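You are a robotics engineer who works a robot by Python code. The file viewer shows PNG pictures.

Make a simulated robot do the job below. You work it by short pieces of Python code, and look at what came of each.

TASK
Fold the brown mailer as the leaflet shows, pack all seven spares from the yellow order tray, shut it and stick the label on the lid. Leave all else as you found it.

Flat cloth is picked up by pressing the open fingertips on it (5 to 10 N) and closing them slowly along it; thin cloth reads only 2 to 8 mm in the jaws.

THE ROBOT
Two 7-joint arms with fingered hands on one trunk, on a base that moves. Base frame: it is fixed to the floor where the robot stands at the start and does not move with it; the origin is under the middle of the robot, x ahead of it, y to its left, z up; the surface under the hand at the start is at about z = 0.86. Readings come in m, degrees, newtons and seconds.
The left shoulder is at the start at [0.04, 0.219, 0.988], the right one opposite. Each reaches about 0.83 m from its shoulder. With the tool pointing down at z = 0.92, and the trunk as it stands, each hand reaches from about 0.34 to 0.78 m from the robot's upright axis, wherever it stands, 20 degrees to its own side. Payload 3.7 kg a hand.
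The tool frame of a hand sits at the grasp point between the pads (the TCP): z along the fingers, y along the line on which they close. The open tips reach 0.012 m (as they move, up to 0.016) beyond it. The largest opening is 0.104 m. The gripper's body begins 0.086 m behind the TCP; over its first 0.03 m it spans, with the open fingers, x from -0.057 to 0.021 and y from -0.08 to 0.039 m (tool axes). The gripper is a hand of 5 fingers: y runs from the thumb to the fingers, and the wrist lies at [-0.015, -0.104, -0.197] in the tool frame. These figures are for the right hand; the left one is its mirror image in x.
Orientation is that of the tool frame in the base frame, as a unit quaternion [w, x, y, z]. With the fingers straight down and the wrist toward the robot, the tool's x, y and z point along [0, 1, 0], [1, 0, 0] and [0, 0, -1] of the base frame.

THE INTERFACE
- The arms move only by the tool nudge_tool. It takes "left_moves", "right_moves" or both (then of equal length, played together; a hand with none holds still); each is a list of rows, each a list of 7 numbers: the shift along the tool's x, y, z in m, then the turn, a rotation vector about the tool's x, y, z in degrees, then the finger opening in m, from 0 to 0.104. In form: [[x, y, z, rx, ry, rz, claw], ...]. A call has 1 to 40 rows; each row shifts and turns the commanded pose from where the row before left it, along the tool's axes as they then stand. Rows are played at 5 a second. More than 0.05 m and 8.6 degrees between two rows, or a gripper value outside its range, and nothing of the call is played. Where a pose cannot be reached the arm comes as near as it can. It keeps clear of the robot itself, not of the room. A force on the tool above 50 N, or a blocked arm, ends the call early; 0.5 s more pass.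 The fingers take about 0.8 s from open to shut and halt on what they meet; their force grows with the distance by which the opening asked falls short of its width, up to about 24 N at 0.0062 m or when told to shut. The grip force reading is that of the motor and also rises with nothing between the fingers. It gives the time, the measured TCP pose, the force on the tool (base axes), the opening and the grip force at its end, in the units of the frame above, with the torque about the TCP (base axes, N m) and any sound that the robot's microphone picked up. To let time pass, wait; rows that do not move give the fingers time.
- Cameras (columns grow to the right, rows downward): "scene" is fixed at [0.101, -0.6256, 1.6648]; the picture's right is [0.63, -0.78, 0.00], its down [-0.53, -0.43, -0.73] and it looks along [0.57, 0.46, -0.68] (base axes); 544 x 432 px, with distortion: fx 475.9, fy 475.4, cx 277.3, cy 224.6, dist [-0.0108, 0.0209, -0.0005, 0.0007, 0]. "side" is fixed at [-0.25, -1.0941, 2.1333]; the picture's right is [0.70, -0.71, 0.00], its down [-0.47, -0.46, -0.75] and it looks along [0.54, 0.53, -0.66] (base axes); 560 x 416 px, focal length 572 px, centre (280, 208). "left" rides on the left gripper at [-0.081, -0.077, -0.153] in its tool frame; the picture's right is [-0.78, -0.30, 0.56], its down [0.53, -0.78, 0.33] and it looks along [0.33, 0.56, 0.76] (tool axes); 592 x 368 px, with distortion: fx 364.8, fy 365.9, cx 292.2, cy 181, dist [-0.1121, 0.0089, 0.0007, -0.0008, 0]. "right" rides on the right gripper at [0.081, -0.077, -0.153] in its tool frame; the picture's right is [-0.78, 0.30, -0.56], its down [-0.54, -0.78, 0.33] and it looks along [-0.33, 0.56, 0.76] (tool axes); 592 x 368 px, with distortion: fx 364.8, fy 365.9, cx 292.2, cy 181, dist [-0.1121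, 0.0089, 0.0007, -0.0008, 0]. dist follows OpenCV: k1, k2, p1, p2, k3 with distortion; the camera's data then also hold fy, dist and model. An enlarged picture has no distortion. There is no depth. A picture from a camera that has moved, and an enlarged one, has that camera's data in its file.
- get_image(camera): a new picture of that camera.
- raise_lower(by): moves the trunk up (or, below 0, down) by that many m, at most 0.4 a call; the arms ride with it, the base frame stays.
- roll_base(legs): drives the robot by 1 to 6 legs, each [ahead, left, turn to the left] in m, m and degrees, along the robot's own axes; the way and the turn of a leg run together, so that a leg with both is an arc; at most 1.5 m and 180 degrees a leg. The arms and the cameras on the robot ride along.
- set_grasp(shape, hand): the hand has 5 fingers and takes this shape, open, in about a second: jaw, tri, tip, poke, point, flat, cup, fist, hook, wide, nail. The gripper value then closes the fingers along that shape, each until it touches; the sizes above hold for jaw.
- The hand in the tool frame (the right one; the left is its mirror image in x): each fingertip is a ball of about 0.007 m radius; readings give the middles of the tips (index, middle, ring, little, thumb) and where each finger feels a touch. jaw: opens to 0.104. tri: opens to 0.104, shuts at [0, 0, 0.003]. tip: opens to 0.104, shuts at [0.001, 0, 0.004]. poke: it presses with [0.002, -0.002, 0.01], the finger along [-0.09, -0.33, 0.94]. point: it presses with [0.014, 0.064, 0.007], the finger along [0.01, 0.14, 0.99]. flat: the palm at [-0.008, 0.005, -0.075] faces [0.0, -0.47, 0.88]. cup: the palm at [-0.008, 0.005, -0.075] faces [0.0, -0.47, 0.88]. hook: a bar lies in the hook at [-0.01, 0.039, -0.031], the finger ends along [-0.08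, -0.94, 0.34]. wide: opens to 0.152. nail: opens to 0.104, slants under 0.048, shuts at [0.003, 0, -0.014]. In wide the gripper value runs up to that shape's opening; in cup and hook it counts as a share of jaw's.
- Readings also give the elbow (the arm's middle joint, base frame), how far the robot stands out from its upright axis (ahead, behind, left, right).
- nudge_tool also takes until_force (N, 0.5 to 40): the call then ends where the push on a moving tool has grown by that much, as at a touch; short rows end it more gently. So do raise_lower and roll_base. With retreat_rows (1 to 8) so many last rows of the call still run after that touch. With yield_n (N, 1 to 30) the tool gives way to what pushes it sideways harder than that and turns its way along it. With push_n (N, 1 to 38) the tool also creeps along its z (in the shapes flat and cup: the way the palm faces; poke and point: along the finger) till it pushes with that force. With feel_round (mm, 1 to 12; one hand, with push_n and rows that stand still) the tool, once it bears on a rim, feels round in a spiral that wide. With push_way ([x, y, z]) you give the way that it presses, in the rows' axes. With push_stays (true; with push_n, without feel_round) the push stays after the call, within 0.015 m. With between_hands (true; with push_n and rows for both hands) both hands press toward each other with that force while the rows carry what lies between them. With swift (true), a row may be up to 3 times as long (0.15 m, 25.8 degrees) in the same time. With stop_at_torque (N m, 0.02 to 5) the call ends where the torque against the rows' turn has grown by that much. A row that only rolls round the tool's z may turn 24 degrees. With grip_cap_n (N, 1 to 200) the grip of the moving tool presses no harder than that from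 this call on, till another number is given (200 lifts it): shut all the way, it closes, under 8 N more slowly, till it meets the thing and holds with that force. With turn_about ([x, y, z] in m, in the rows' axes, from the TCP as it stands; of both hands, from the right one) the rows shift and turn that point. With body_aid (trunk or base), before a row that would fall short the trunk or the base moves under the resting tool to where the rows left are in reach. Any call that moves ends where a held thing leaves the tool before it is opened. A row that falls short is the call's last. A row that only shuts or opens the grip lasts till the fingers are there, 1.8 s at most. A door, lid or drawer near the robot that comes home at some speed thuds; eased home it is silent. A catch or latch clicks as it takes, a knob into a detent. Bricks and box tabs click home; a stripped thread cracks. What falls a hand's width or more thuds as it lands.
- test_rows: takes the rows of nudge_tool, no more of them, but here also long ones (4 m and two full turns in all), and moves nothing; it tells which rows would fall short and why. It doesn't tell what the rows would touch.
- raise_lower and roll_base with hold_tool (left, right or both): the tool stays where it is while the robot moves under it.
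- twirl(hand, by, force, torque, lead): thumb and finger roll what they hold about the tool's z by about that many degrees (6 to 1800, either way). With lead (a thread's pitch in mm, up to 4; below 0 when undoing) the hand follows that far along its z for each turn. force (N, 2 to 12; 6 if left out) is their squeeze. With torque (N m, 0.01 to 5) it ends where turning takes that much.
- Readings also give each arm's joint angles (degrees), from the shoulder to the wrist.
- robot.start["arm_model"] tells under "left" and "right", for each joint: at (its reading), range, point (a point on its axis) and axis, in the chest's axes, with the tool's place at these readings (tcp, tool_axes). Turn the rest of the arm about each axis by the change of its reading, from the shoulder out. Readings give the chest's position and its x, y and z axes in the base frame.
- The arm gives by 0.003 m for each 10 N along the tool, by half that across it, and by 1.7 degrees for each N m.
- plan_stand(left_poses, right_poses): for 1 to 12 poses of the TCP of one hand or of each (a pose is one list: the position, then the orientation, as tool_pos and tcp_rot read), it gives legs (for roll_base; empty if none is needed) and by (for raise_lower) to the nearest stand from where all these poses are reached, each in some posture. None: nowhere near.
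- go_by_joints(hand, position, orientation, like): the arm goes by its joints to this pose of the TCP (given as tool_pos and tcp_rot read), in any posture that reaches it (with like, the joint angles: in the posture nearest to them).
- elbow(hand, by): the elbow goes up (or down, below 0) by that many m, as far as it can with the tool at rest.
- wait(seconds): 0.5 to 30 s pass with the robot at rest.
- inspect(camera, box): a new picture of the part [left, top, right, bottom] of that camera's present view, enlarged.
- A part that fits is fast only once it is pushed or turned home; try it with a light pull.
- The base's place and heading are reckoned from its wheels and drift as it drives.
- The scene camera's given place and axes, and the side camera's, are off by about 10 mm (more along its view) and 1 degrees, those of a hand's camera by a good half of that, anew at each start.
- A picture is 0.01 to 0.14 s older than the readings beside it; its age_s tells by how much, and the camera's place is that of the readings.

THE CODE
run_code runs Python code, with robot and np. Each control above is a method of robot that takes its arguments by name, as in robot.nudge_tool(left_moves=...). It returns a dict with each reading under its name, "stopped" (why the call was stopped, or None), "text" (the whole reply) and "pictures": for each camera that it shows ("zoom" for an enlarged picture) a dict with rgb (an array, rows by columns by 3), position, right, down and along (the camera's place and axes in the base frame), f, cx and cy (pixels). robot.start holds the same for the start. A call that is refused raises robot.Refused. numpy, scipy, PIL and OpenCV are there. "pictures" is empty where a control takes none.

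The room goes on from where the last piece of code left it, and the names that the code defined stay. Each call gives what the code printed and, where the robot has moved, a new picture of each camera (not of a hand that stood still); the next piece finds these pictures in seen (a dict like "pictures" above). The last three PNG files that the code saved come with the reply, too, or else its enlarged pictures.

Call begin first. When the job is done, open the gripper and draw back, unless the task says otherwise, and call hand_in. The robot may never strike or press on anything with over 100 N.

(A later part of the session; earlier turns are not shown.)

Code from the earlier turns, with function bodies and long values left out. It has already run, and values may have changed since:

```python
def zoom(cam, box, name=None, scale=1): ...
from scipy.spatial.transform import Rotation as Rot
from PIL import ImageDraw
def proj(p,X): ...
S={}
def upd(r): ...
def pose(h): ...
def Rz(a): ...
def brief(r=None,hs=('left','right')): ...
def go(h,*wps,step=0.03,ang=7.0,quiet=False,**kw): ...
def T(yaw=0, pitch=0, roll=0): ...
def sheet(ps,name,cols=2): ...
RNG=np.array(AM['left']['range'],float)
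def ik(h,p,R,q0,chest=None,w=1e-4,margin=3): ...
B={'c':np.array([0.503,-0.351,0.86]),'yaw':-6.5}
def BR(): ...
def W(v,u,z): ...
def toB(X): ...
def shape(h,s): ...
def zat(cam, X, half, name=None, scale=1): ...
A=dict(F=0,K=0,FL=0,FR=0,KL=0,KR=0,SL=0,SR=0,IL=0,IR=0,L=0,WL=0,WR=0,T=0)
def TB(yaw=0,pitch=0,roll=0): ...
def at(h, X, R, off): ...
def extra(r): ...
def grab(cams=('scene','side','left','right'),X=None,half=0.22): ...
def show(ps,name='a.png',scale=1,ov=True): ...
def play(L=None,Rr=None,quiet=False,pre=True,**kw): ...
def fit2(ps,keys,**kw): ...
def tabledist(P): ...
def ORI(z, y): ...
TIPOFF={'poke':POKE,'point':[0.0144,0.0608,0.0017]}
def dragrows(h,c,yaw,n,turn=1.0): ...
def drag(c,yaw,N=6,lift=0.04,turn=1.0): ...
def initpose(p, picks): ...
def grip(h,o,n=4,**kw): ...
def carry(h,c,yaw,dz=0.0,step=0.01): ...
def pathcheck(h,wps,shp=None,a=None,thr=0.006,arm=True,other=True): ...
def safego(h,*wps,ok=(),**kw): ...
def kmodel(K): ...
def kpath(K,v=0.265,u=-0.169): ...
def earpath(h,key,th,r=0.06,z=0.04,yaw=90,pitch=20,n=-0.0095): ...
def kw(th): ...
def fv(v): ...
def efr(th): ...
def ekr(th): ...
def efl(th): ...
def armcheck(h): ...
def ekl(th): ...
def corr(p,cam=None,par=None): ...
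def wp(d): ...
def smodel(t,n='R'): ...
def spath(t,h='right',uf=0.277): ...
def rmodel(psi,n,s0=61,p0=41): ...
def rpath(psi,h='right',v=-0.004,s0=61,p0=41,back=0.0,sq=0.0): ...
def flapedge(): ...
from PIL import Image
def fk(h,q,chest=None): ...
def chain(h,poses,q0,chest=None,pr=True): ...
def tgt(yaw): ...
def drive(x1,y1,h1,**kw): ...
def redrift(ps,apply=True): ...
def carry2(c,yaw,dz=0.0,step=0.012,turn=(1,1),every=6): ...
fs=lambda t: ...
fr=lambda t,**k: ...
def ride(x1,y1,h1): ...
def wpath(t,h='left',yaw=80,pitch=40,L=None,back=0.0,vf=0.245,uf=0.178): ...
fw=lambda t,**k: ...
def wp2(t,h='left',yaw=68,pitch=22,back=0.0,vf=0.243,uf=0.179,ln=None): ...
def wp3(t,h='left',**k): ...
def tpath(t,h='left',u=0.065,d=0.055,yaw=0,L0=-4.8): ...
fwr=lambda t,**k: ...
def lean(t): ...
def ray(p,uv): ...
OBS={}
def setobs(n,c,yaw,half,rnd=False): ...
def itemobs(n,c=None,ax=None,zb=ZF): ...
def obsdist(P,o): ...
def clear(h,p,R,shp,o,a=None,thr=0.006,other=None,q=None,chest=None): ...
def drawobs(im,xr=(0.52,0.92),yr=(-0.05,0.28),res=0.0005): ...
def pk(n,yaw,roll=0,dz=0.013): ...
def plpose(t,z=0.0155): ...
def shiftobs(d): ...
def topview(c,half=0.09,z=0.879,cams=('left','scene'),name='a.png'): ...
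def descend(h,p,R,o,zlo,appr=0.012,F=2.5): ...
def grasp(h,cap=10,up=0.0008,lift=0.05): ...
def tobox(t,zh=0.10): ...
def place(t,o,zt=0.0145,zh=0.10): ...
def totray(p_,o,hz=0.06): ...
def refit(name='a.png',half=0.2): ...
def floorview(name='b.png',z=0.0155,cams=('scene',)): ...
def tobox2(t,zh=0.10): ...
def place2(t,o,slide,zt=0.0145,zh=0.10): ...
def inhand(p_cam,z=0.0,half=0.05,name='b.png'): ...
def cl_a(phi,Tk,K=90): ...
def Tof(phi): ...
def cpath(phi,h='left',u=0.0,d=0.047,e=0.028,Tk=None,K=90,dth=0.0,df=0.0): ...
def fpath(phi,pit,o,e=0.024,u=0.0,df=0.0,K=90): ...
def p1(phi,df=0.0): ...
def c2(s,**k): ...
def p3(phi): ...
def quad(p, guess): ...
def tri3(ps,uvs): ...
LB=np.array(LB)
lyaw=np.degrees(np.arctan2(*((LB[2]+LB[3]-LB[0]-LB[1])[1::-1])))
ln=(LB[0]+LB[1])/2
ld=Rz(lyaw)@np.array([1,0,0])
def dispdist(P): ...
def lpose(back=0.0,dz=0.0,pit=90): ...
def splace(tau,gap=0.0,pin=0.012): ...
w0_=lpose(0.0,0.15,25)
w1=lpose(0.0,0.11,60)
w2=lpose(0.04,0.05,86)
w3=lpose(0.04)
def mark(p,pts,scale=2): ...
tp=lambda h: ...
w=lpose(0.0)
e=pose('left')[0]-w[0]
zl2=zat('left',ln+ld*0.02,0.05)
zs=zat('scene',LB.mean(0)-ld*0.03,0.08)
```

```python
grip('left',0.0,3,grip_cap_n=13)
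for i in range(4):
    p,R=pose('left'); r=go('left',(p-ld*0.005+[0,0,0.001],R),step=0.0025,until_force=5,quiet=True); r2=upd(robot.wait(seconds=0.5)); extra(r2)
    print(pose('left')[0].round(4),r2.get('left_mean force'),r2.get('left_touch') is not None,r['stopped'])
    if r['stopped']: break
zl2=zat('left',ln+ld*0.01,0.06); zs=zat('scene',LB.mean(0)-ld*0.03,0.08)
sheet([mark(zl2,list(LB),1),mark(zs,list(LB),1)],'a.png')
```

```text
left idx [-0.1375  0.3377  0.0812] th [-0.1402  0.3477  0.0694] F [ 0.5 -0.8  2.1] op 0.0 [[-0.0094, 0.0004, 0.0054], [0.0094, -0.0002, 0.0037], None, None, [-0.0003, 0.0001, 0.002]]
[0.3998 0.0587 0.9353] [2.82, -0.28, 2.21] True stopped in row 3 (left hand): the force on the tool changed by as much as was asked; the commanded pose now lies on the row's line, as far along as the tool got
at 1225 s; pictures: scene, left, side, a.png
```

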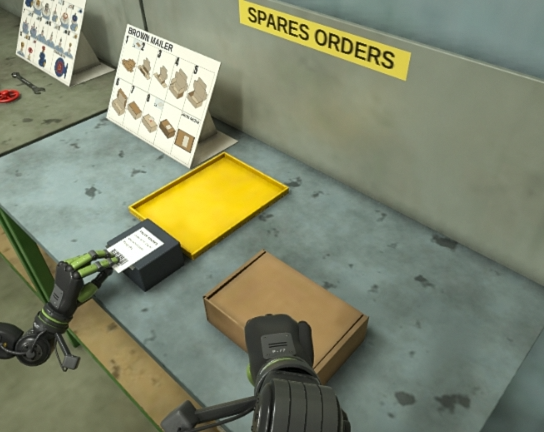

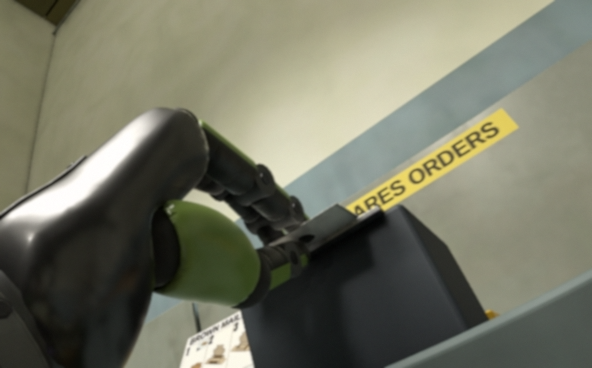

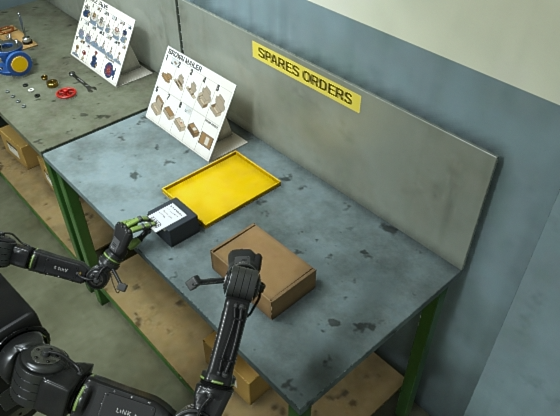

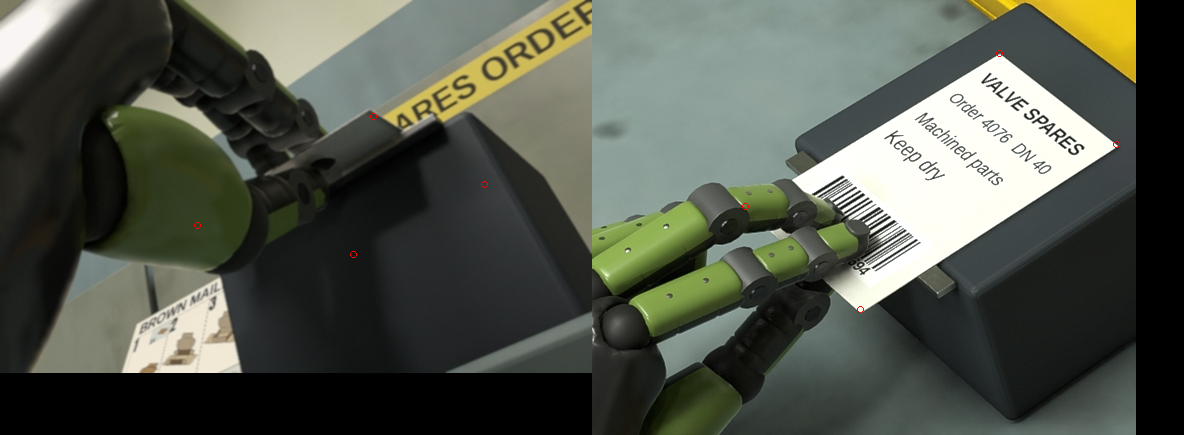

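```python
p,R=pose('left'); go('left',(p+ld*0.0012,R),quiet=True)
for i in range(6):
    rows=[[0,0.002,0.0001,0,0,0,0.0]]
    r=play(rows,None,quiet=True,until_force=6); r2=upd(robot.wait(seconds=0.5)); extra(r2)
    print(pose('left')[0].round(4),r2.get('left_mean force'),r2.get('left_touch') is not None,r['stopped'] is not None)
    if r['stopped'] or np.linalg.norm(r2.get('left_mean force'))>6: break
zl2=zat('left',ln+ld*0.01,0.06); zs=zat('scene',LB.mean(0)-ld*0.03,0.08)
sheet([mark(zl2,list(LB),1),mark(zs,list(LB),1)],'a.png')
```

```text
[0.401  0.0593 0.9378] [0.17, -0.19, 0.2] True False
[0.4013 0.0595 0.9384] [-0.33, 0.03, 0.32] True False
[0.402  0.0587 0.9394] [0.03, 0.2, 0.22] True False
[0.4023 0.0586 0.9431] [-0.25, 0.23, -0.08] True False
[0.4016 0.0595 0.9456] [-0.64, 0.0, -0.01] True False
[0.4022 0.0586 0.9458] [0.19, 0.04, -0.15] True False
at 1232 s; pictures: scene, left, side, a.png
```

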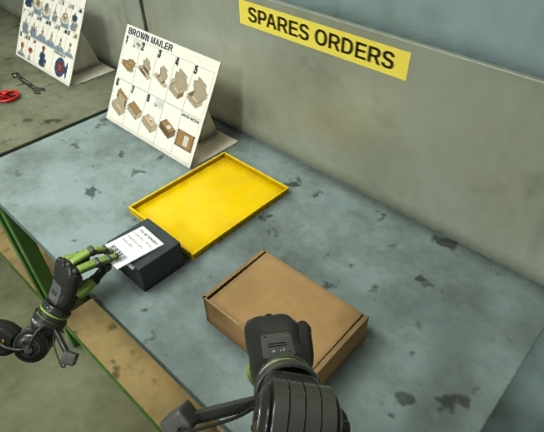

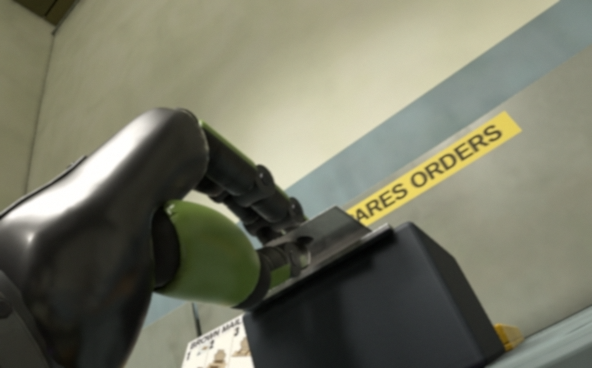

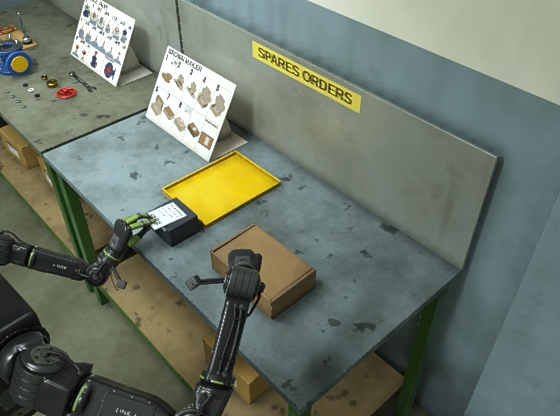

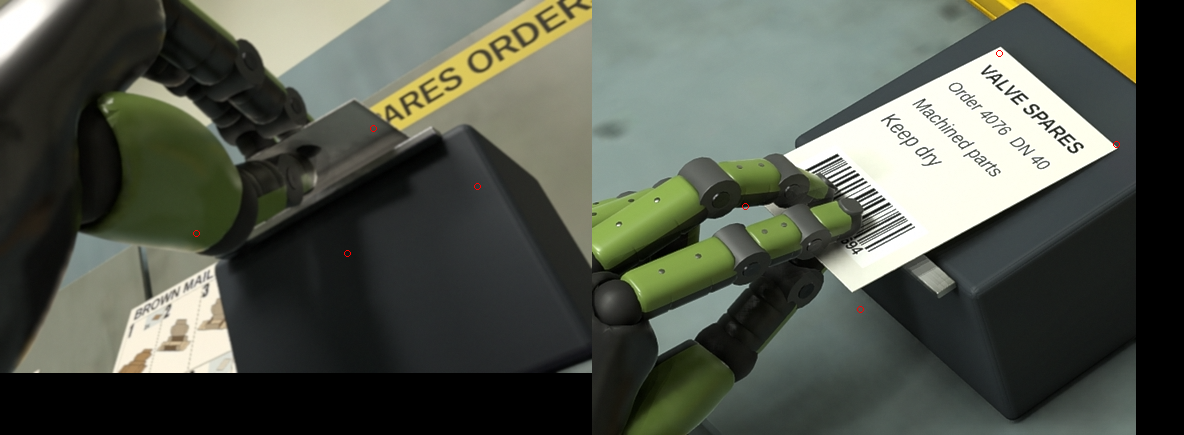

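```python
for i in range(5):
    rows=[[0,0.002,0.0,0,0,0,0.0]]*2
    r=play(rows,None,quiet=True,until_force=5); r2=upd(robot.wait(seconds=0.5)); extra(r2)
    print(pose('left')[0].round(4),r2.get('left_mean force'),r2.get('left_touch') is not None,r['stopped'] is not None)
    if r['stopped'] or np.linalg.norm(r2.get('left_mean force'))>6: break
zl2=zat('left',ln+ld*0.03+[0,0,0.02],0.08); zs=zat('scene',LB.mean(0)-ld*0.03+[0,0,0.02],0.085); zd=zat('side',LB.mean(0)-ld*0.03+[0,0,0.02],0.085); zr=zat('right',LB.mean(0)-ld*0.02,0.1)
sheet([mark(z,list(LB),1) for z in (zl2,zs,zd,zr)],'a.png')
```

```text
[0.4016 0.0594 0.9508] [0.19, -0.16, -0.36] True False
[0.4009 0.0568 0.9542] [0.07, -0.16, 0.04] True False
[0.4008 0.0572 0.9578] [0.02, 0.49, 0.34] True False
[0.4012 0.0567 0.9616] [0.14, 0.24, -0.13] True False
[0.4005 0.0579 0.965 ] [0.22, 0.48, 0.01] True False
at 1239 s; pictures: scene, left, side, a.png
```

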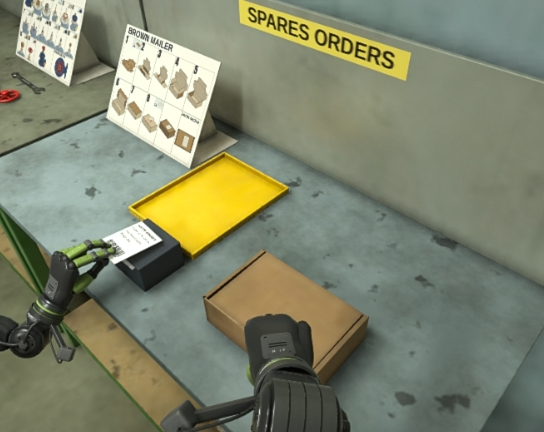

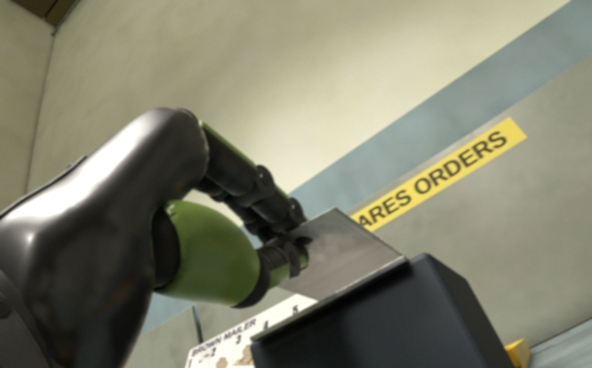

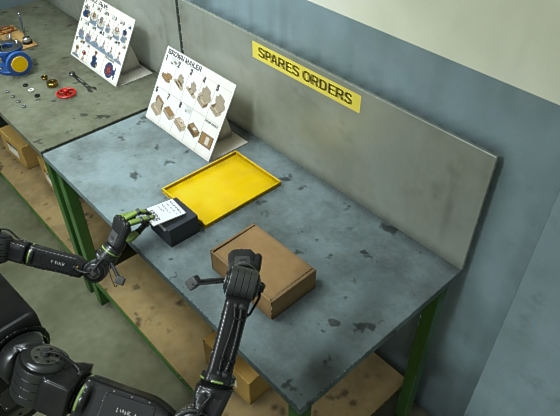

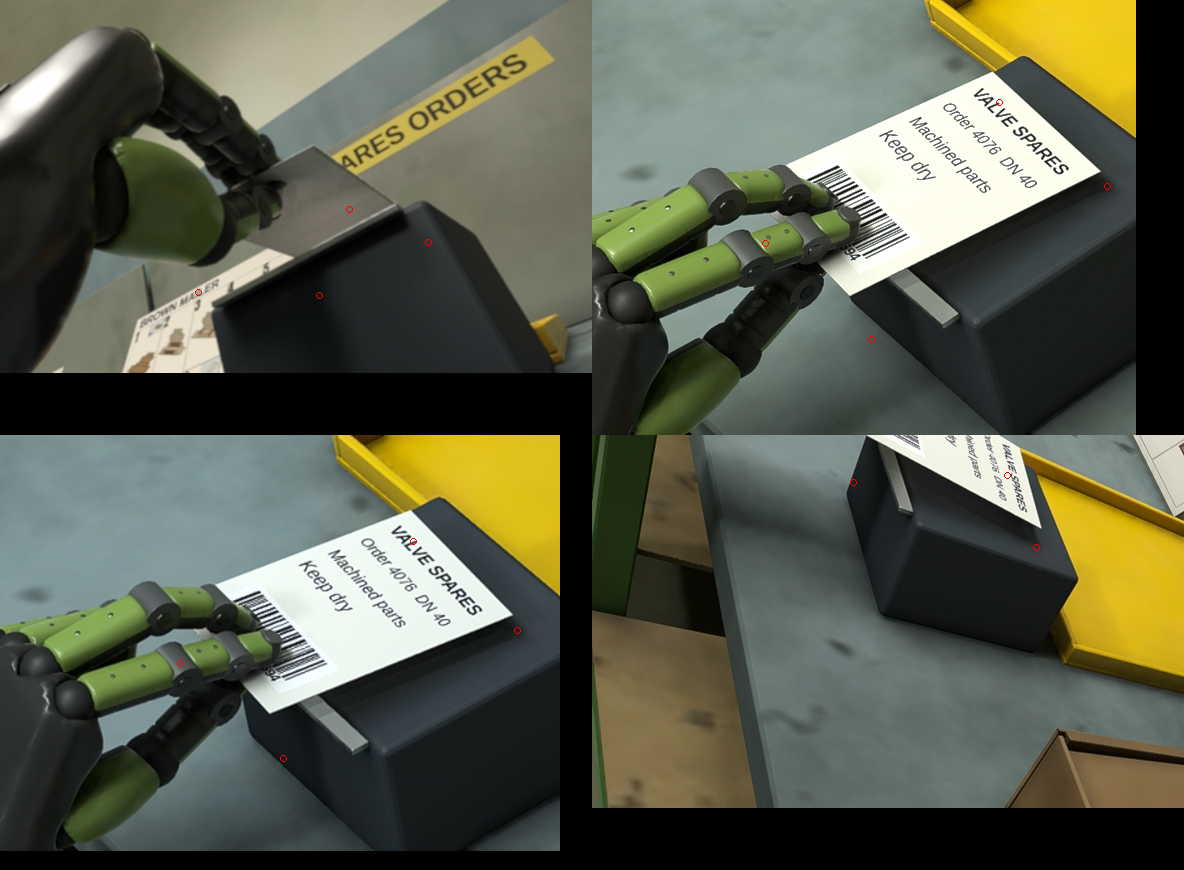

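```python
import inspect as _ins
print(brief())
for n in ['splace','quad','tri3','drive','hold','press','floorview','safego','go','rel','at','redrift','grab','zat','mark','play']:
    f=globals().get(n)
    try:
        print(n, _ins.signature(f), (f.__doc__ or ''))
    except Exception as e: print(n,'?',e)
print(B, LB, ln, ld, lyaw)
print(pose('left'))
print(OBS)
```

```text
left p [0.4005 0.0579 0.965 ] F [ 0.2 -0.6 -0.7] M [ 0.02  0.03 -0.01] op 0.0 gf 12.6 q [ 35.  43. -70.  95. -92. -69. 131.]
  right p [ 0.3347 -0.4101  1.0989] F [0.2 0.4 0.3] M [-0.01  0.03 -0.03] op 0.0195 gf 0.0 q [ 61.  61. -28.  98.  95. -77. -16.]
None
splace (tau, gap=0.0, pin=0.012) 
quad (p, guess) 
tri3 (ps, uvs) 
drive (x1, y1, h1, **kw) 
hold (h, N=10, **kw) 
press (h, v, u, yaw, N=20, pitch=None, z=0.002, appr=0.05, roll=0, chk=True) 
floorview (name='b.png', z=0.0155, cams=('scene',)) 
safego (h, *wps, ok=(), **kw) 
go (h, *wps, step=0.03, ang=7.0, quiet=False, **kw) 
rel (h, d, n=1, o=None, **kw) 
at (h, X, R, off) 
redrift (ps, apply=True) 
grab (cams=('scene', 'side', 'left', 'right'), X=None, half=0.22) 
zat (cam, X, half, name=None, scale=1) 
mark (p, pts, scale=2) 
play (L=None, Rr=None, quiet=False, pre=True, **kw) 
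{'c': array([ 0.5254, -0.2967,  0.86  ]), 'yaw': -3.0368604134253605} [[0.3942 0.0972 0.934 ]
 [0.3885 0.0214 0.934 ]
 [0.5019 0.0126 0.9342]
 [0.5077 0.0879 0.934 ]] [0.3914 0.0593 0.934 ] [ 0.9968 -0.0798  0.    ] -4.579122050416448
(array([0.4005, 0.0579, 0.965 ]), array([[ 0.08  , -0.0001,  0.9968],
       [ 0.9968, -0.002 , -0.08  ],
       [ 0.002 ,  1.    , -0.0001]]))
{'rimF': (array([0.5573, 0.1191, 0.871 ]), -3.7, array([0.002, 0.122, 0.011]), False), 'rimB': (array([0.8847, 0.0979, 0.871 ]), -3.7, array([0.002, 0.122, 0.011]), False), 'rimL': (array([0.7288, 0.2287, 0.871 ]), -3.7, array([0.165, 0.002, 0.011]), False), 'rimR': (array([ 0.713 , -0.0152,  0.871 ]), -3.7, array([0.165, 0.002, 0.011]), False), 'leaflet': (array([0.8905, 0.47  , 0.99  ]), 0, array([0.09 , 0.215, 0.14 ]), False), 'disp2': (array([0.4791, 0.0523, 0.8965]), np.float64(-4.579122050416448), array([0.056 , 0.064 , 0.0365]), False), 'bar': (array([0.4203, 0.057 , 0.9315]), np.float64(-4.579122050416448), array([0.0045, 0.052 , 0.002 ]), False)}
at 1239 s; pictures: none, as the robot has not moved
```

```python
Xl=np.array([0.445,0.055,0.955])
ps=grab(X=Xl,half=0.10)
from PIL import Image
for p,nm in zip(ps,['scene','side','left','right']):
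    print(nm, p['rgb'].shape)
Image.fromarray(ps[0]['rgb']).save('a.png'); Image.fromarray(ps[1]['rgb']).save('b.png'); Image.fromarray(ps[2]['rgb']).save('c.png')
```

```text
scene (435, 544, 3)
side (416, 560, 3)
left (368, 592, 3)
right (368, 592, 3)
at 1239 s; pictures: a.png, b.png, c.png
```

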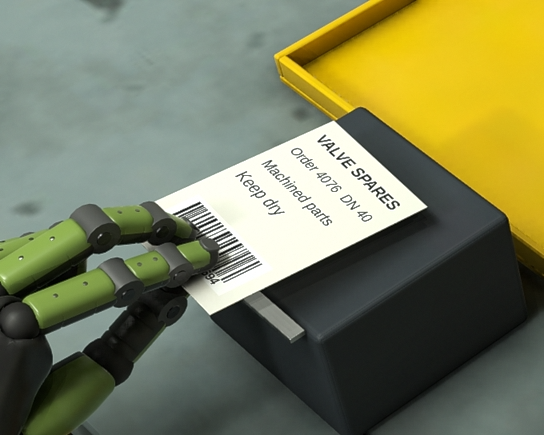

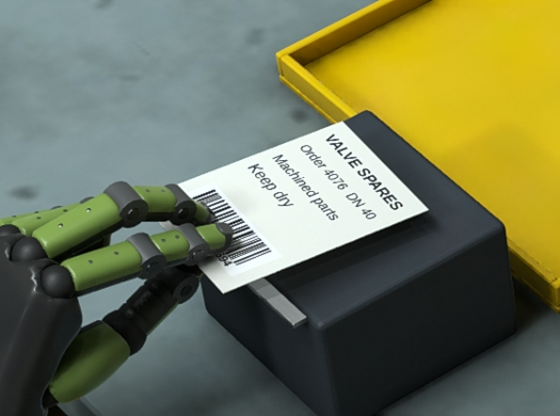

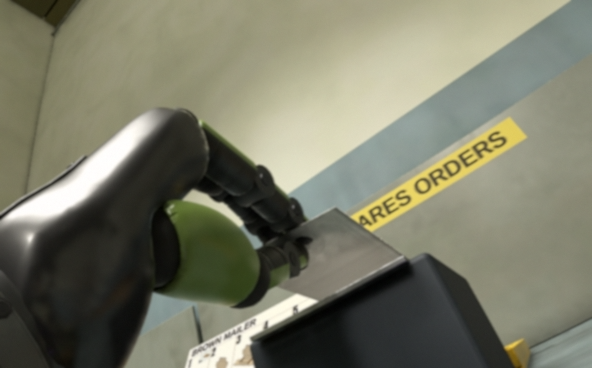

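```python
p,R=pose('left')
go('left',(p+[0,0,0.05],R),step=0.006)
Xl=np.array([0.445,0.055,1.005])
ps=grab(X=Xl,half=0.10)
Image.fromarray(ps[0]['rgb']).save('a.png'); Image.fromarray(ps[1]['rgb']).save('b.png'); Image.fromarray(ps[2]['rgb']).save('c.png')
```

```text
left p [0.4007 0.0567 1.0168] F [-0.4 -0.4  0.7] M [0.02 0.   0.02] op 0.0 gf 13.0 q [ 37.  46. -66. 104. -86. -65. 124.]
at 1241 s; pictures: scene, left, side, a.png, b.png, c.png
```

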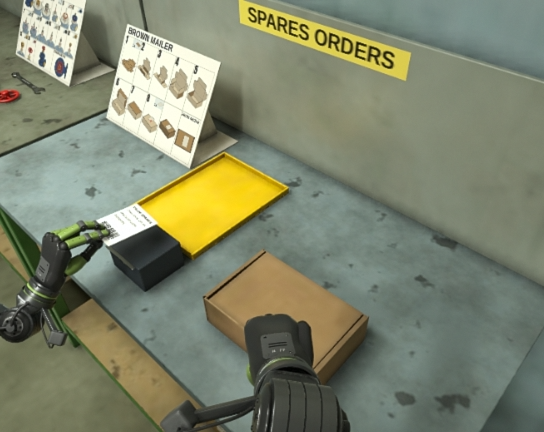

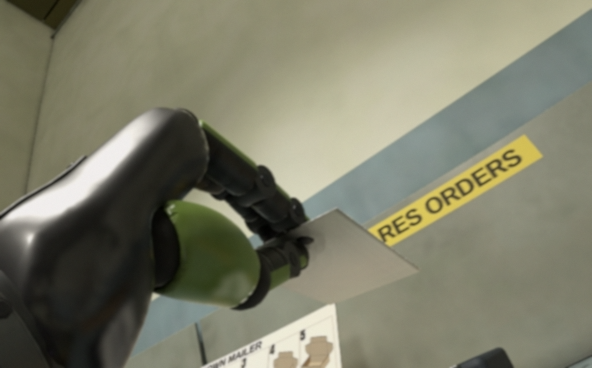

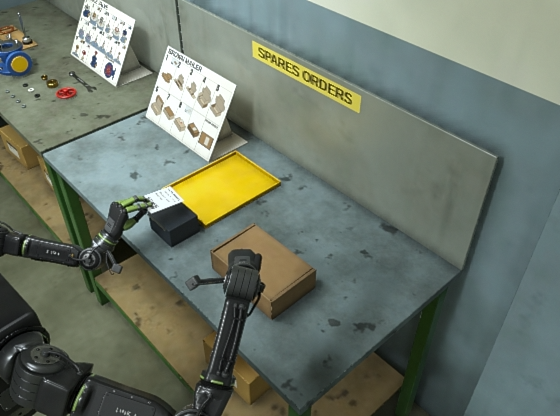

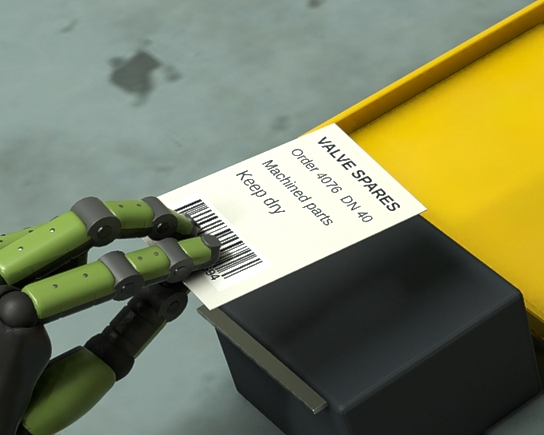

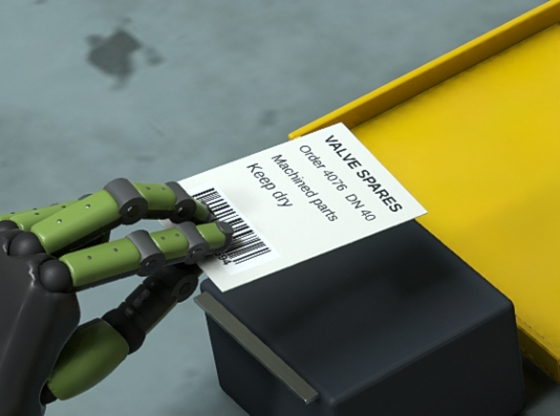

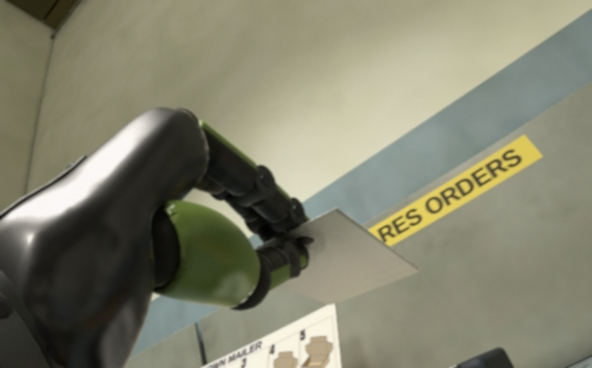

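```python
from scipy.optimize import least_squares
obs={'nr':[(211,309),(222,293),(335,209)],'fr':[(427,209),(428,213),(418,270)],'fl':[(335,124),(343,122),(330,304)]}
p,R=pose('left')
C={}
for k,uv in obs.items():
    X,e=tri3(ps[:3],[np.array(u,float) for u in uv]); C[k]=X; print(k,X,e,'tool',R.T@(X-p))
print(np.linalg.norm(C['nr']-C['fr']),np.linalg.norm(C['fl']-C['fr']))
LC={'nl':np.array([-0.057,0.038,0]),'nr':np.array([-0.057,-0.038,0]),'fr':np.array([0.057,-0.038,0]),'fl':np.array([0.057,0.038,0])}
def fitlabel(ps,obs,c0,R0):
    def f(x):
        Rl=Rot.from_rotvec(x[3:6]).as_matrix()@R0; out=[]
        for k,uv in obs.items():
            X=c0+x[:3]+Rl@LC[k]
            for q,u in zip(ps,uv):
                if u is None: continue
                d=np.dot(X-q['position'],q['along']); out+=list((proj(q,X)-np.array(u))*d/q['f']*1000)
        return np.array(out)
    s=least_squares(f,np.zeros(6)); print('res mm',np.round(s.fun,1))
    return c0+s.x[:3],Rot.from_rotvec(s.x[3:6]).as_matrix()@R0
cl,Rl=fitlabel(ps[:3],obs,np.array([0.445,0.055,1.005]),Rz(-4.6))
print(cl,Rot.from_matrix(Rl).as_euler('ZYX',degrees=True))
LH=(R.T@(cl-p),R.T@Rl); print(LH)
print('TCP in label frame',Rl.T@(p-cl))
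for k in S:
    if 'tip' in k: print(k,S[k])
```

```text
nr [0.386  0.0215 1.0118] [1.1, 1.6, 2.4] tool [-0.0363 -0.0048 -0.0118]
fr [0.4987 0.0114 0.9968] [1.0, 1.9, 2.9] tool [-0.0373 -0.0199  0.1013]
fl [0.5066 0.0851 1.006 ] [0.8, 1.3, 2.1] tool [ 0.0368 -0.0111  0.1032]
0.1141319624646701 0.07463748659357375
res mm [-1.2  0.  -1.  -1.2  2.3  0.5 -0.6 -0.4 -1.  -1.2  3.4  0.1 -0.7 -1.  -1.4 -0.6  1.6  0.9]
[0.4464 0.0536 1.0088] [-5.4839  7.4385  6.6641]
(array([ 0.0006, -0.0081,  0.0458]), array([[-0.0152,  0.9935, -0.113 ],
       [-0.1302,  0.11  ,  0.9854],
       [ 0.9914,  0.0297,  0.1277]]))
TCP in label frame [-0.0465 -0.0011  0.0022]
left_fingertips [[-0.0096, 0.0036, 0.0049], [0.01, 0.0062, 0.0038], [0.0251, -0.0029, -0.0662], [0.0376, -0.0069, -0.0707], [0.0014, -0.0058, 0.0015]]
right_fingertips [[0.0058, 0.0171, 0.0041], [-0.0104, 0.0169, 0.0044], [-0.0276, 0.0179, -0.0001], [-0.0429, 0.0199, -0.0119], [-0.0002, -0.0187, 0.0031]]
at 1241 s; pictures: none, as the robot has not moved
```

```python
ZL=0.0785
def Ry(a): return Rot.from_euler('y',a,degrees=True).as_matrix()
def lplace(tau,gap=0.0,vfar=0.057,u=-0.020):
    # left TCP pose for label tilted by tau (far edge low), far edge 'gap' over the lid
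    Rl=BR()@Ry(tau); far=W(vfar,u,ZL+gap); c=far-Rl@np.array([0.057,0,0])
    R=Rl@LH[1].T
    return (c-R@LH[0],R)
for tau in (14,18,22,26,30):
    p_,R_=lplace(tau); print(tau,toB(p_),clear('left',p_,R_,'tri',0.0,None,0.012), clear('left',p_,R_,'tri',0.012,None,0.012))
print(S['chest position'],S['left_joint angles'],S['right_joint angles'],A)
```

```text
14 [-0.0429 -0.0211  0.1056] {'thumb-F': -10.0, 'thumb-L': -5.1, 'thumb-T': -5.1, 'wrist-table': -4.3} {'thumb-F': -10.3, 'thumb-L': -7.7, 'thumb-T': -7.7, 'wrist-table': -4.3}
18 [-0.0407 -0.0211  0.1125] {'thumb-F': -0.9, 'thumb-L': 3.6, 'thumb-T': 3.6, 'wrist-table': 11.6} {'thumb-F': -2.9, 'thumb-L': 1.7, 'thumb-T': 1.7, 'wrist-table': 11.6}
22 [-0.0381 -0.0211  0.1193] {'thumb-F': 8.3} {'thumb-F': 6.8, 'thumb-L': 11.0, 'thumb-T': 11.0}
26 [-0.0351 -0.0211  0.1258] {} {}
30 [-0.0315 -0.0211  0.1321] {} {}
[-0.1692, -0.121, 1.1519] [36.6, 45.6, -66.4, 103.6, -86.5, -64.7, 124.1] [61.2, 60.6, -27.8, 98.5, 95.0, -77.4, -16.2] {'F': 91.02541703226636, 'K': 90.22889406026752, 'FL': 98.19089993640354, 'FR': 90, 'KL': 93.9931533854633, 'KR': 90, 'SL': 90, 'SR': 90.0, 'IL': 180, 'IR': 180, 'L': 91.09107735732425, 'WL': 91.40289967480558, 'WR': 88.2588718791348, 'T': 89}
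at 1241 s; pictures: none, as the robot has not moved
```

```python
print(np.abs(T(-4.6,90)-pose('left')[1]).max())
print(TIPOFF, RNG)
pl=lplace(22); 
Lposes=[lplace(22,0.05),pl,(pl[0]+BR()@[-0.04,0,0.0],pl[1]),(pl[0]+BR()@[-0.06,0.05,0.08],pl[1])]
for ch in [(-0.171,-0.118,1.152,0),(-0.171,-0.30,1.152,0),(-0.12,-0.35,1.152,0),(-0.08,-0.35,1.152,0),(-0.05,-0.30,1.152,0),(-0.05,-0.40,1.152,0),(-0.08,-0.35,1.10,0)]:
    print(ch)
    chain('left',Lposes,S['left_joint angles'],ch)
    for yw,pt in((70,10),(45,25),(30,35)):
        pr_=at('right',W(0.045,-0.02,ZL+0.012),TB(yw,pt),TIPOFF['point'])
        chain('right',[pr_],S['right_joint angles'],ch)
```

```text
0.005034742521588476
{'poke': [0.002, 0.003, 0.004], 'point': [0.0144, 0.0608, 0.0017]} [[ -66.  170.]
 [ -23.  147.]
 [-147.  147.]
 [   2.  144.]
 [-164.  164.]
 [-115.  115.]
 [-172.  172.]]
(-0.171, -0.118, 1.152, 0)
    l [ 67. -20. -90.  46. -47. -72. 113.] 17 elbow [ 0.14 -0.02  1.04]
    l [ 61. -20. -90.  42. -53. -70. 118.] 25 elbow [ 0.12 -0.02  1.01]
    l [ 58. -20. -90.  48. -55. -77. 113.] 12 elbow [ 0.12 -0.02  1.  ]
    l [ 63.  -9. -85.  72. -51. -83.  98.] 0 elbow [0.15 0.03 1.01]
    r [ 84.  18. -45.   7.  93. -73. -84.] 43 elbow [ 0.18 -0.42  1.13]
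    r [ 61.  30. -33.  46.  90. -55. -55.] 0 elbow [ 0.12 -0.48  1.03]
    r [ 46.  35. -33.  69.  75. -31. -28.] 0 elbow [ 0.07 -0.51  0.98]
(-0.171, -0.3, 1.152, 0)
    l [ 49.   7. -65.  80. -64. -63.  99.] 0 elbow [ 0.11 -0.06  0.95]
    l [ 47.   6. -68.  74. -70. -64. 108.] 0 elbow [ 0.11 -0.06  0.94]
    l [ 43.   9. -69.  84. -70. -67. 102.] 0 elbow [ 0.09 -0.05  0.93]
    l [ 46.  19. -64. 103. -58. -68.  89.] 0 elbow [0.09 0.01 0.95]
    r [ 84.   2. -46.   8.  90. -65. -72.] 27 elbow [ 0.19 -0.51  1.13]
    r [ 61.  18. -45.  57.  71. -43. -27.] 0 elbow [ 0.14 -0.6   1.02]
    r [ 45.  13. -32.  74.  32. -36.  -0.] 0 elbow [ 0.1  -0.58  0.95]
(-0.12, -0.35, 1.152, 0)
    l [ 45.  19. -67.  98. -62. -68.  94.] 0 elbow [ 0.14 -0.04  0.94]
    l [ 42.  18. -70.  92. -68. -68. 103.] 0 elbow [ 0.13 -0.05  0.93]
    l [ 38.  21. -71. 101. -69. -72.  99.] 0 elbow [ 0.11 -0.03  0.92]
    l [ 42.  31. -66. 118. -57. -72.  88.] 0 elbow [0.12 0.02 0.95]
    r [ 78.   4. -45.  27.  83. -68. -57.] 0 elbow [ 0.23 -0.57  1.1 ]
    r [ 55.  18. -45.  75.  55. -45.  -8.] 0 elbow [ 0.18 -0.65  0.99]
    r [ 38.   8. -31.  86.  18. -43.   9.] 0 elbow [ 0.13 -0.6   0.91]
(-0.08, -0.35, 1.152, 0)
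    l [ 42.  20. -68. 107. -63. -72.  90.] 0 elbow [ 0.17 -0.04  0.93]
    l [ 39.  20. -71. 100. -69. -72.  99.] 0 elbow [ 0.15 -0.04  0.92]
    l [ 35.  22. -73. 108. -71. -75.  95.] 0 elbow [ 0.14 -0.03  0.91]
    l [ 39.  32. -67. 125. -59. -76.  84.] 0 elbow [0.14 0.02 0.94]
    r [ 70.  14. -48.  53.  82. -68. -42.] 0 elbow [ 0.26 -0.63  1.06]
    r [ 49.  21. -43.  87.  48. -49.  -1.] 0 elbow [ 0.2  -0.67  0.97]
    r [ 32.  10. -31.  97.  14. -47.  12.] 0 elbow [ 0.14 -0.61  0.9 ]
(-0.05, -0.3, 1.152, 0)
    l [ 39.  12. -70. 106. -67. -75.  85.] 0 elbow [ 0.19 -0.03  0.91]
    l [ 36.  13. -73. 100. -72. -75.  93.] 0 elbow [ 0.18 -0.03  0.9 ]
    l [ 33.  14. -75. 106. -75. -79.  90.] 0 elbow [ 0.16 -0.02  0.89]
    l [ 36.  22. -70. 125. -65. -80.  77.] 0 elbow [0.17 0.02 0.91]
    r [ 65.  24. -46.  67.  83. -70. -39.] 0 elbow [ 0.26 -0.63  1.04]
    r [ 44.  30. -39.  97.  53. -50.  -2.] 0 elbow [ 0.2  -0.66  0.96]
    r [ 26.  17. -27. 106.  20. -49.   9.] 0 elbow [ 0.14 -0.6   0.89]
(-0.05, -0.4, 1.152, 0)
    l [ 39.  31. -68. 117. -62. -73.  91.] 0 elbow [ 0.17 -0.03  0.94]
    l [ 35.  30. -71. 111. -69. -73.  99.] 0 elbow [ 0.16 -0.03  0.92]
    l [ 32.  33. -73. 117. -72. -77.  96.] 0 elbow [ 0.14 -0.02  0.92]
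    l [ 36.  44. -67. 134. -60. -77.  88.] 0 elbow [0.14 0.03 0.96]
    r [ 67.  13. -51.  63.  77. -66. -31.] 0 elbow [ 0.28 -0.67  1.04]
    r [ 47.  16. -44.  92.  38. -53.   7.] 0 elbow [ 0.22 -0.69  0.95]
    r [ 30.   5. -36. 100.   4. -51.  19.] 0 elbow [ 0.16 -0.63  0.89]
(-0.08, -0.35, 1.1, 0)
    l [ 48.  21. -67. 111. -55. -74.  84.] 0 elbow [ 0.19 -0.03  0.9 ]
    l [ 44.  21. -71. 107. -61. -74.  91.] 0 elbow [ 0.17 -0.03  0.89]
    l [ 41.  23. -72. 114. -64. -78.  87.] 0 elbow [ 0.16 -0.02  0.88]
    l [ 46.  31. -65. 130. -50. -80.  78.] 0 elbow [0.17 0.02 0.91]
    r [ 75.  14. -48.  54.  82. -72. -39.] 0 elbow [ 0.26 -0.63  1.03]
    r [ 55.  22. -43.  89.  50. -54.   3.] 0 elbow [ 0.21 -0.67  0.94]
    r [ 39.  13. -34. 100.  17. -54.  18.] 0 elbow [ 0.17 -0.63  0.87]
at 1241 s; pictures: none, as the robot has not moved
```

```python
p,R=pose('left')
safego('left',(np.array([0.40,0.055,1.09]),lplace(22)[1]),step=0.012,ang=3)
drive(-0.09,-0.35,-0.5)
```

```text
pathcheck left {}
  left p [0.3997 0.0563 1.0898] F [-0.6  0.8 -0.1] M [0.02 0.   0.  ] op 0.0 gf 12.9 q [ 43.  47. -58. 122. -48. -64.  95.]
None [-0.0902, -0.3575, -0.9] [-0.0899, -0.3574, 1.1516]
  left p [ 0.4807 -0.1865  1.0893] F [ 0.5 -0.2  0. ] M [ 0.01 -0.02  0.01] op 0.0 gf 12.8 q [ 43.  47. -58. 122. -48. -64.  95.]
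  right p [ 0.4104 -0.6499  1.0981] F [ 0.2 -0.6  0.3] M [0.03 0.01 0.02] op 0.0195 gf 0.1 q [ 61.  61. -28.  99.  95. -77. -16.]
at 1246 s; pictures: scene, right, left, side
```

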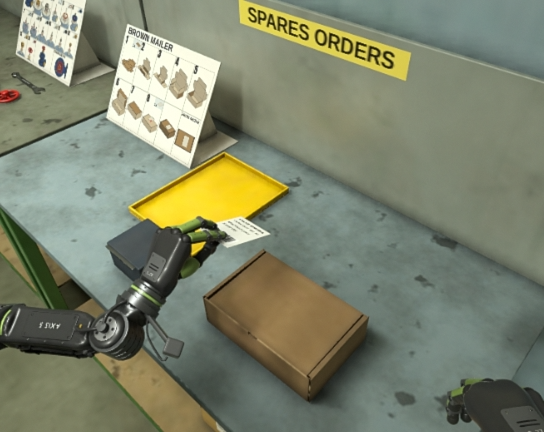

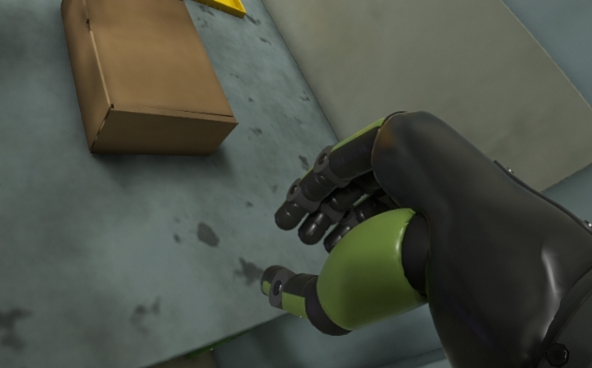

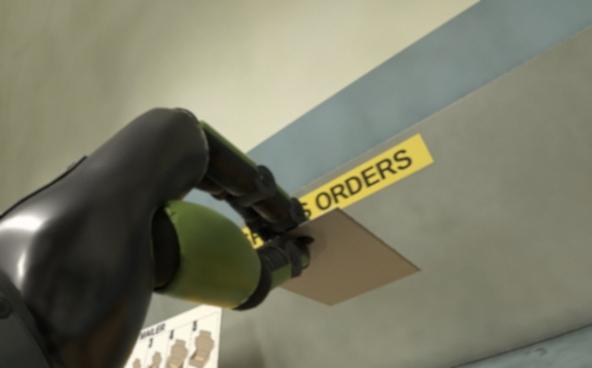

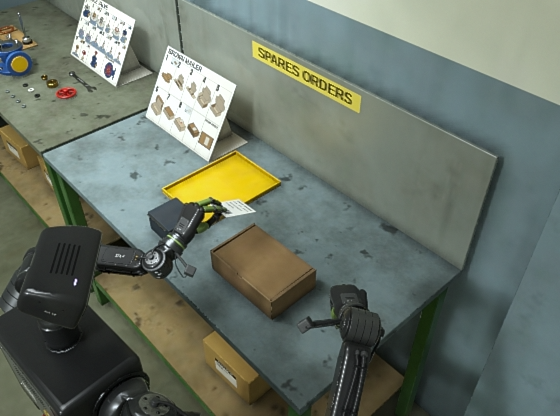

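```python
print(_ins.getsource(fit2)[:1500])
ps=grab()
c_old=dict(c=B['c'].copy(),yaw=B['yaw'])
fit2(ps[:2],[]); c1,y1=B['c'].copy(),B['yaw']; print('fixed',c1,y1)
fit2([ps[3]],[]); c2,y2=B['c'].copy(),B['yaw']; print('right',c2,y2)
z=zoom('scene',[135,95,215,165]); Image.fromarray(z['rgb']).resize((1088,864),Image.BICUBIC).save('a.png')
show(ps,'b.png') if False else None
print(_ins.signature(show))
```

```text
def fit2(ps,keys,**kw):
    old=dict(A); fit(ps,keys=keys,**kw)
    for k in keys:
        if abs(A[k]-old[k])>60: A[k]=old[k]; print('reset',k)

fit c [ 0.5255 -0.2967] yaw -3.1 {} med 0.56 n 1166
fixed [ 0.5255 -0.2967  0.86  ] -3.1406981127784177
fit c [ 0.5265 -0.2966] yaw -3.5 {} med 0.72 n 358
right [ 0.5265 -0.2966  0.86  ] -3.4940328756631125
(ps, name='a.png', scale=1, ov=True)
at 1246 s; pictures: a.png
```

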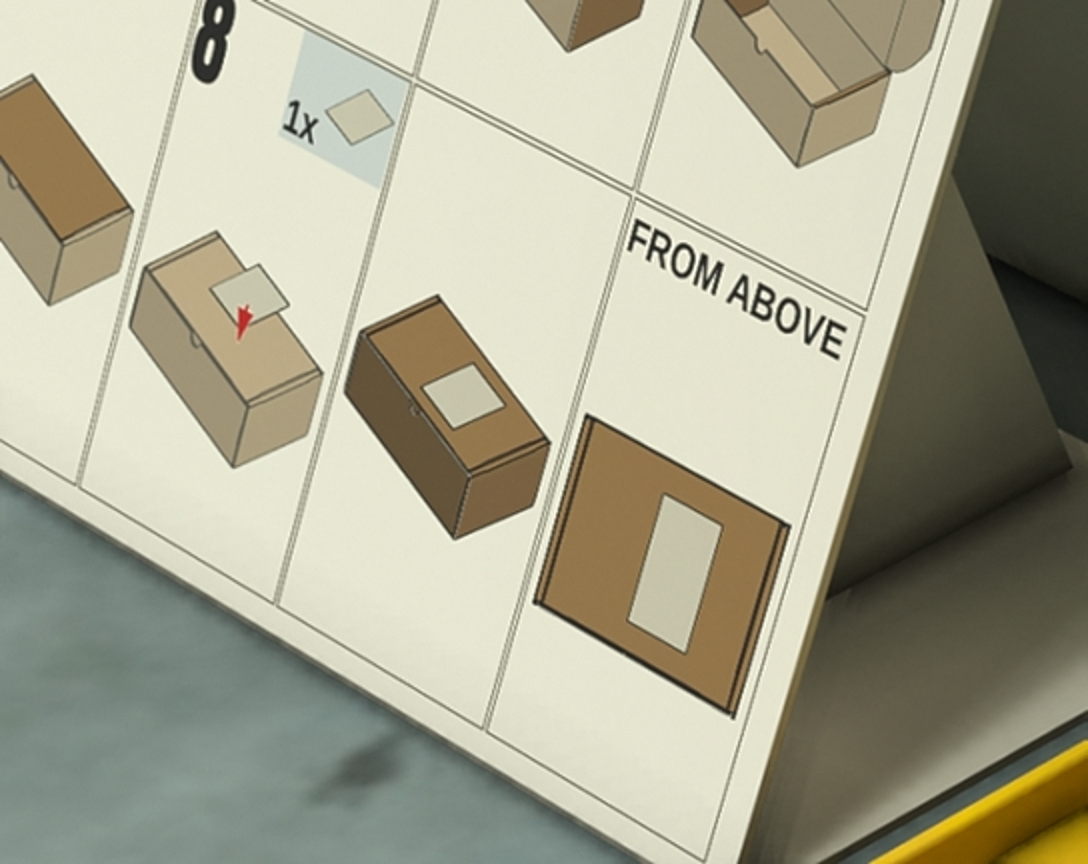

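```python
B['c']=np.array([0.526,-0.2967,0.86]); B['yaw']=-3.3
safego('left',lplace(22,0.07),lplace(22,0.02),step=0.012,ang=3)
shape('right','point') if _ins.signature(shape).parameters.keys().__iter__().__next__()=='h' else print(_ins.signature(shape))
for yw,pt in ((70,10),(60,20),(45,25),(90,20)):
    pr_=at('right',W(0.045,-0.02,ZL+0.012),TB(yw,pt),TIPOFF['point'])
    q,e=ik('right',*pr_,S['right_joint angles'])
    print(yw,pt,q.round(),round(e*1000),clear('right',*pr_,'point',0,None,0.02,('left',*lplace(22),'tri',0.0),q))
```

```text
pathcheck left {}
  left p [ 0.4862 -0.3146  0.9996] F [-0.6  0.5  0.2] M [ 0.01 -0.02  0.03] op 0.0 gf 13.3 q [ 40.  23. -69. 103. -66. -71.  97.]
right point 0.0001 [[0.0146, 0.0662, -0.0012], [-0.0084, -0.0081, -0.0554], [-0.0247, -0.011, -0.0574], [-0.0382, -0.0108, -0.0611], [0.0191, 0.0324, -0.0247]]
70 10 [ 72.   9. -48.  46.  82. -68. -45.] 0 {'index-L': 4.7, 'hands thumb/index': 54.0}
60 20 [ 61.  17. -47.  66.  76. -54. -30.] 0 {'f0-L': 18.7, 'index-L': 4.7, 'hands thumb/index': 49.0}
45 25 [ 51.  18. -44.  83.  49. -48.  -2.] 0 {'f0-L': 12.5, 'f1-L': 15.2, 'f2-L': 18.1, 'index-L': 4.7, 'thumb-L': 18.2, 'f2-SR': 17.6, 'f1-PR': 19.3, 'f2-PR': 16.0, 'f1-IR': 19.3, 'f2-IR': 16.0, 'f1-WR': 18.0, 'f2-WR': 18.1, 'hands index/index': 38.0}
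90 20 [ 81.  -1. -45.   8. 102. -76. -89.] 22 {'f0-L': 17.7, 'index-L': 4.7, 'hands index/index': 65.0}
at 1251 s; pictures: scene, right, left, side
```

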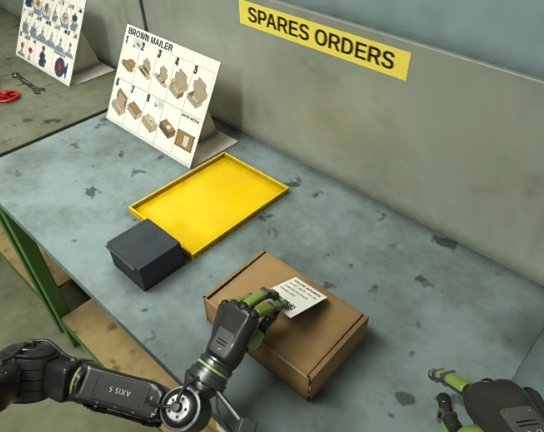

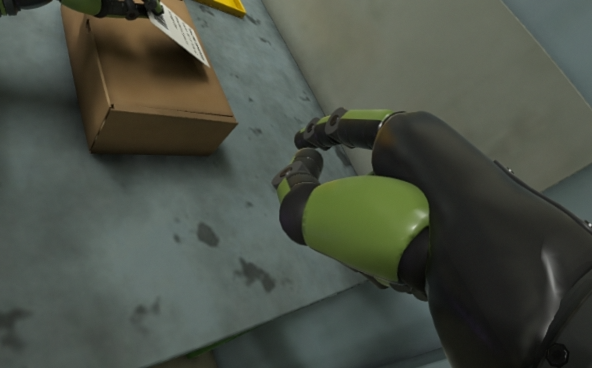

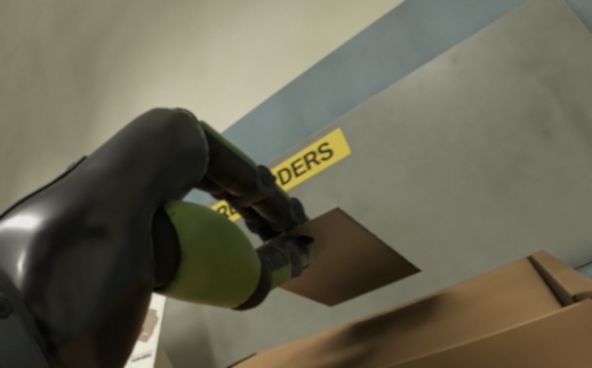

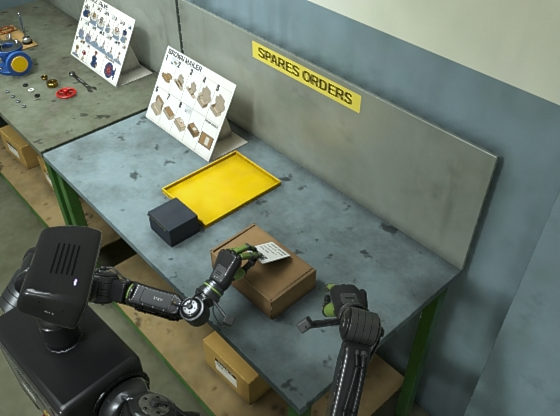

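```python
def labcorners():
    p,R=pose('left'); c=p+R@LH[0]; Rl=R@LH[1]; return {k:c+Rl@v for k,v in LC.items()}
Cc=labcorners(); print({k:toB(v) for k,v in Cc.items()})
ps=grab(X=W(0,-0.02,0.10),half=0.10)
ps[3]=zat('right',W(0,-0.02,0.10),0.08)
tg=[W(sv*0.057,-0.02+su*0.038,ZL) for sv in(-1,1) for su in(-1,1)]
sheet([mark(p,list(Cc.values())+tg,scale=1) for p in ps],'a.png',cols=2)
```

```text
{'nl': array([-0.0487,  0.0186,  0.1413]), 'nr': array([-0.0492, -0.0574,  0.1415]), 'fr': array([ 0.0566, -0.0582,  0.0991]), 'fl': array([0.0571, 0.0178, 0.0989])}
at 1251 s; pictures: a.png
```

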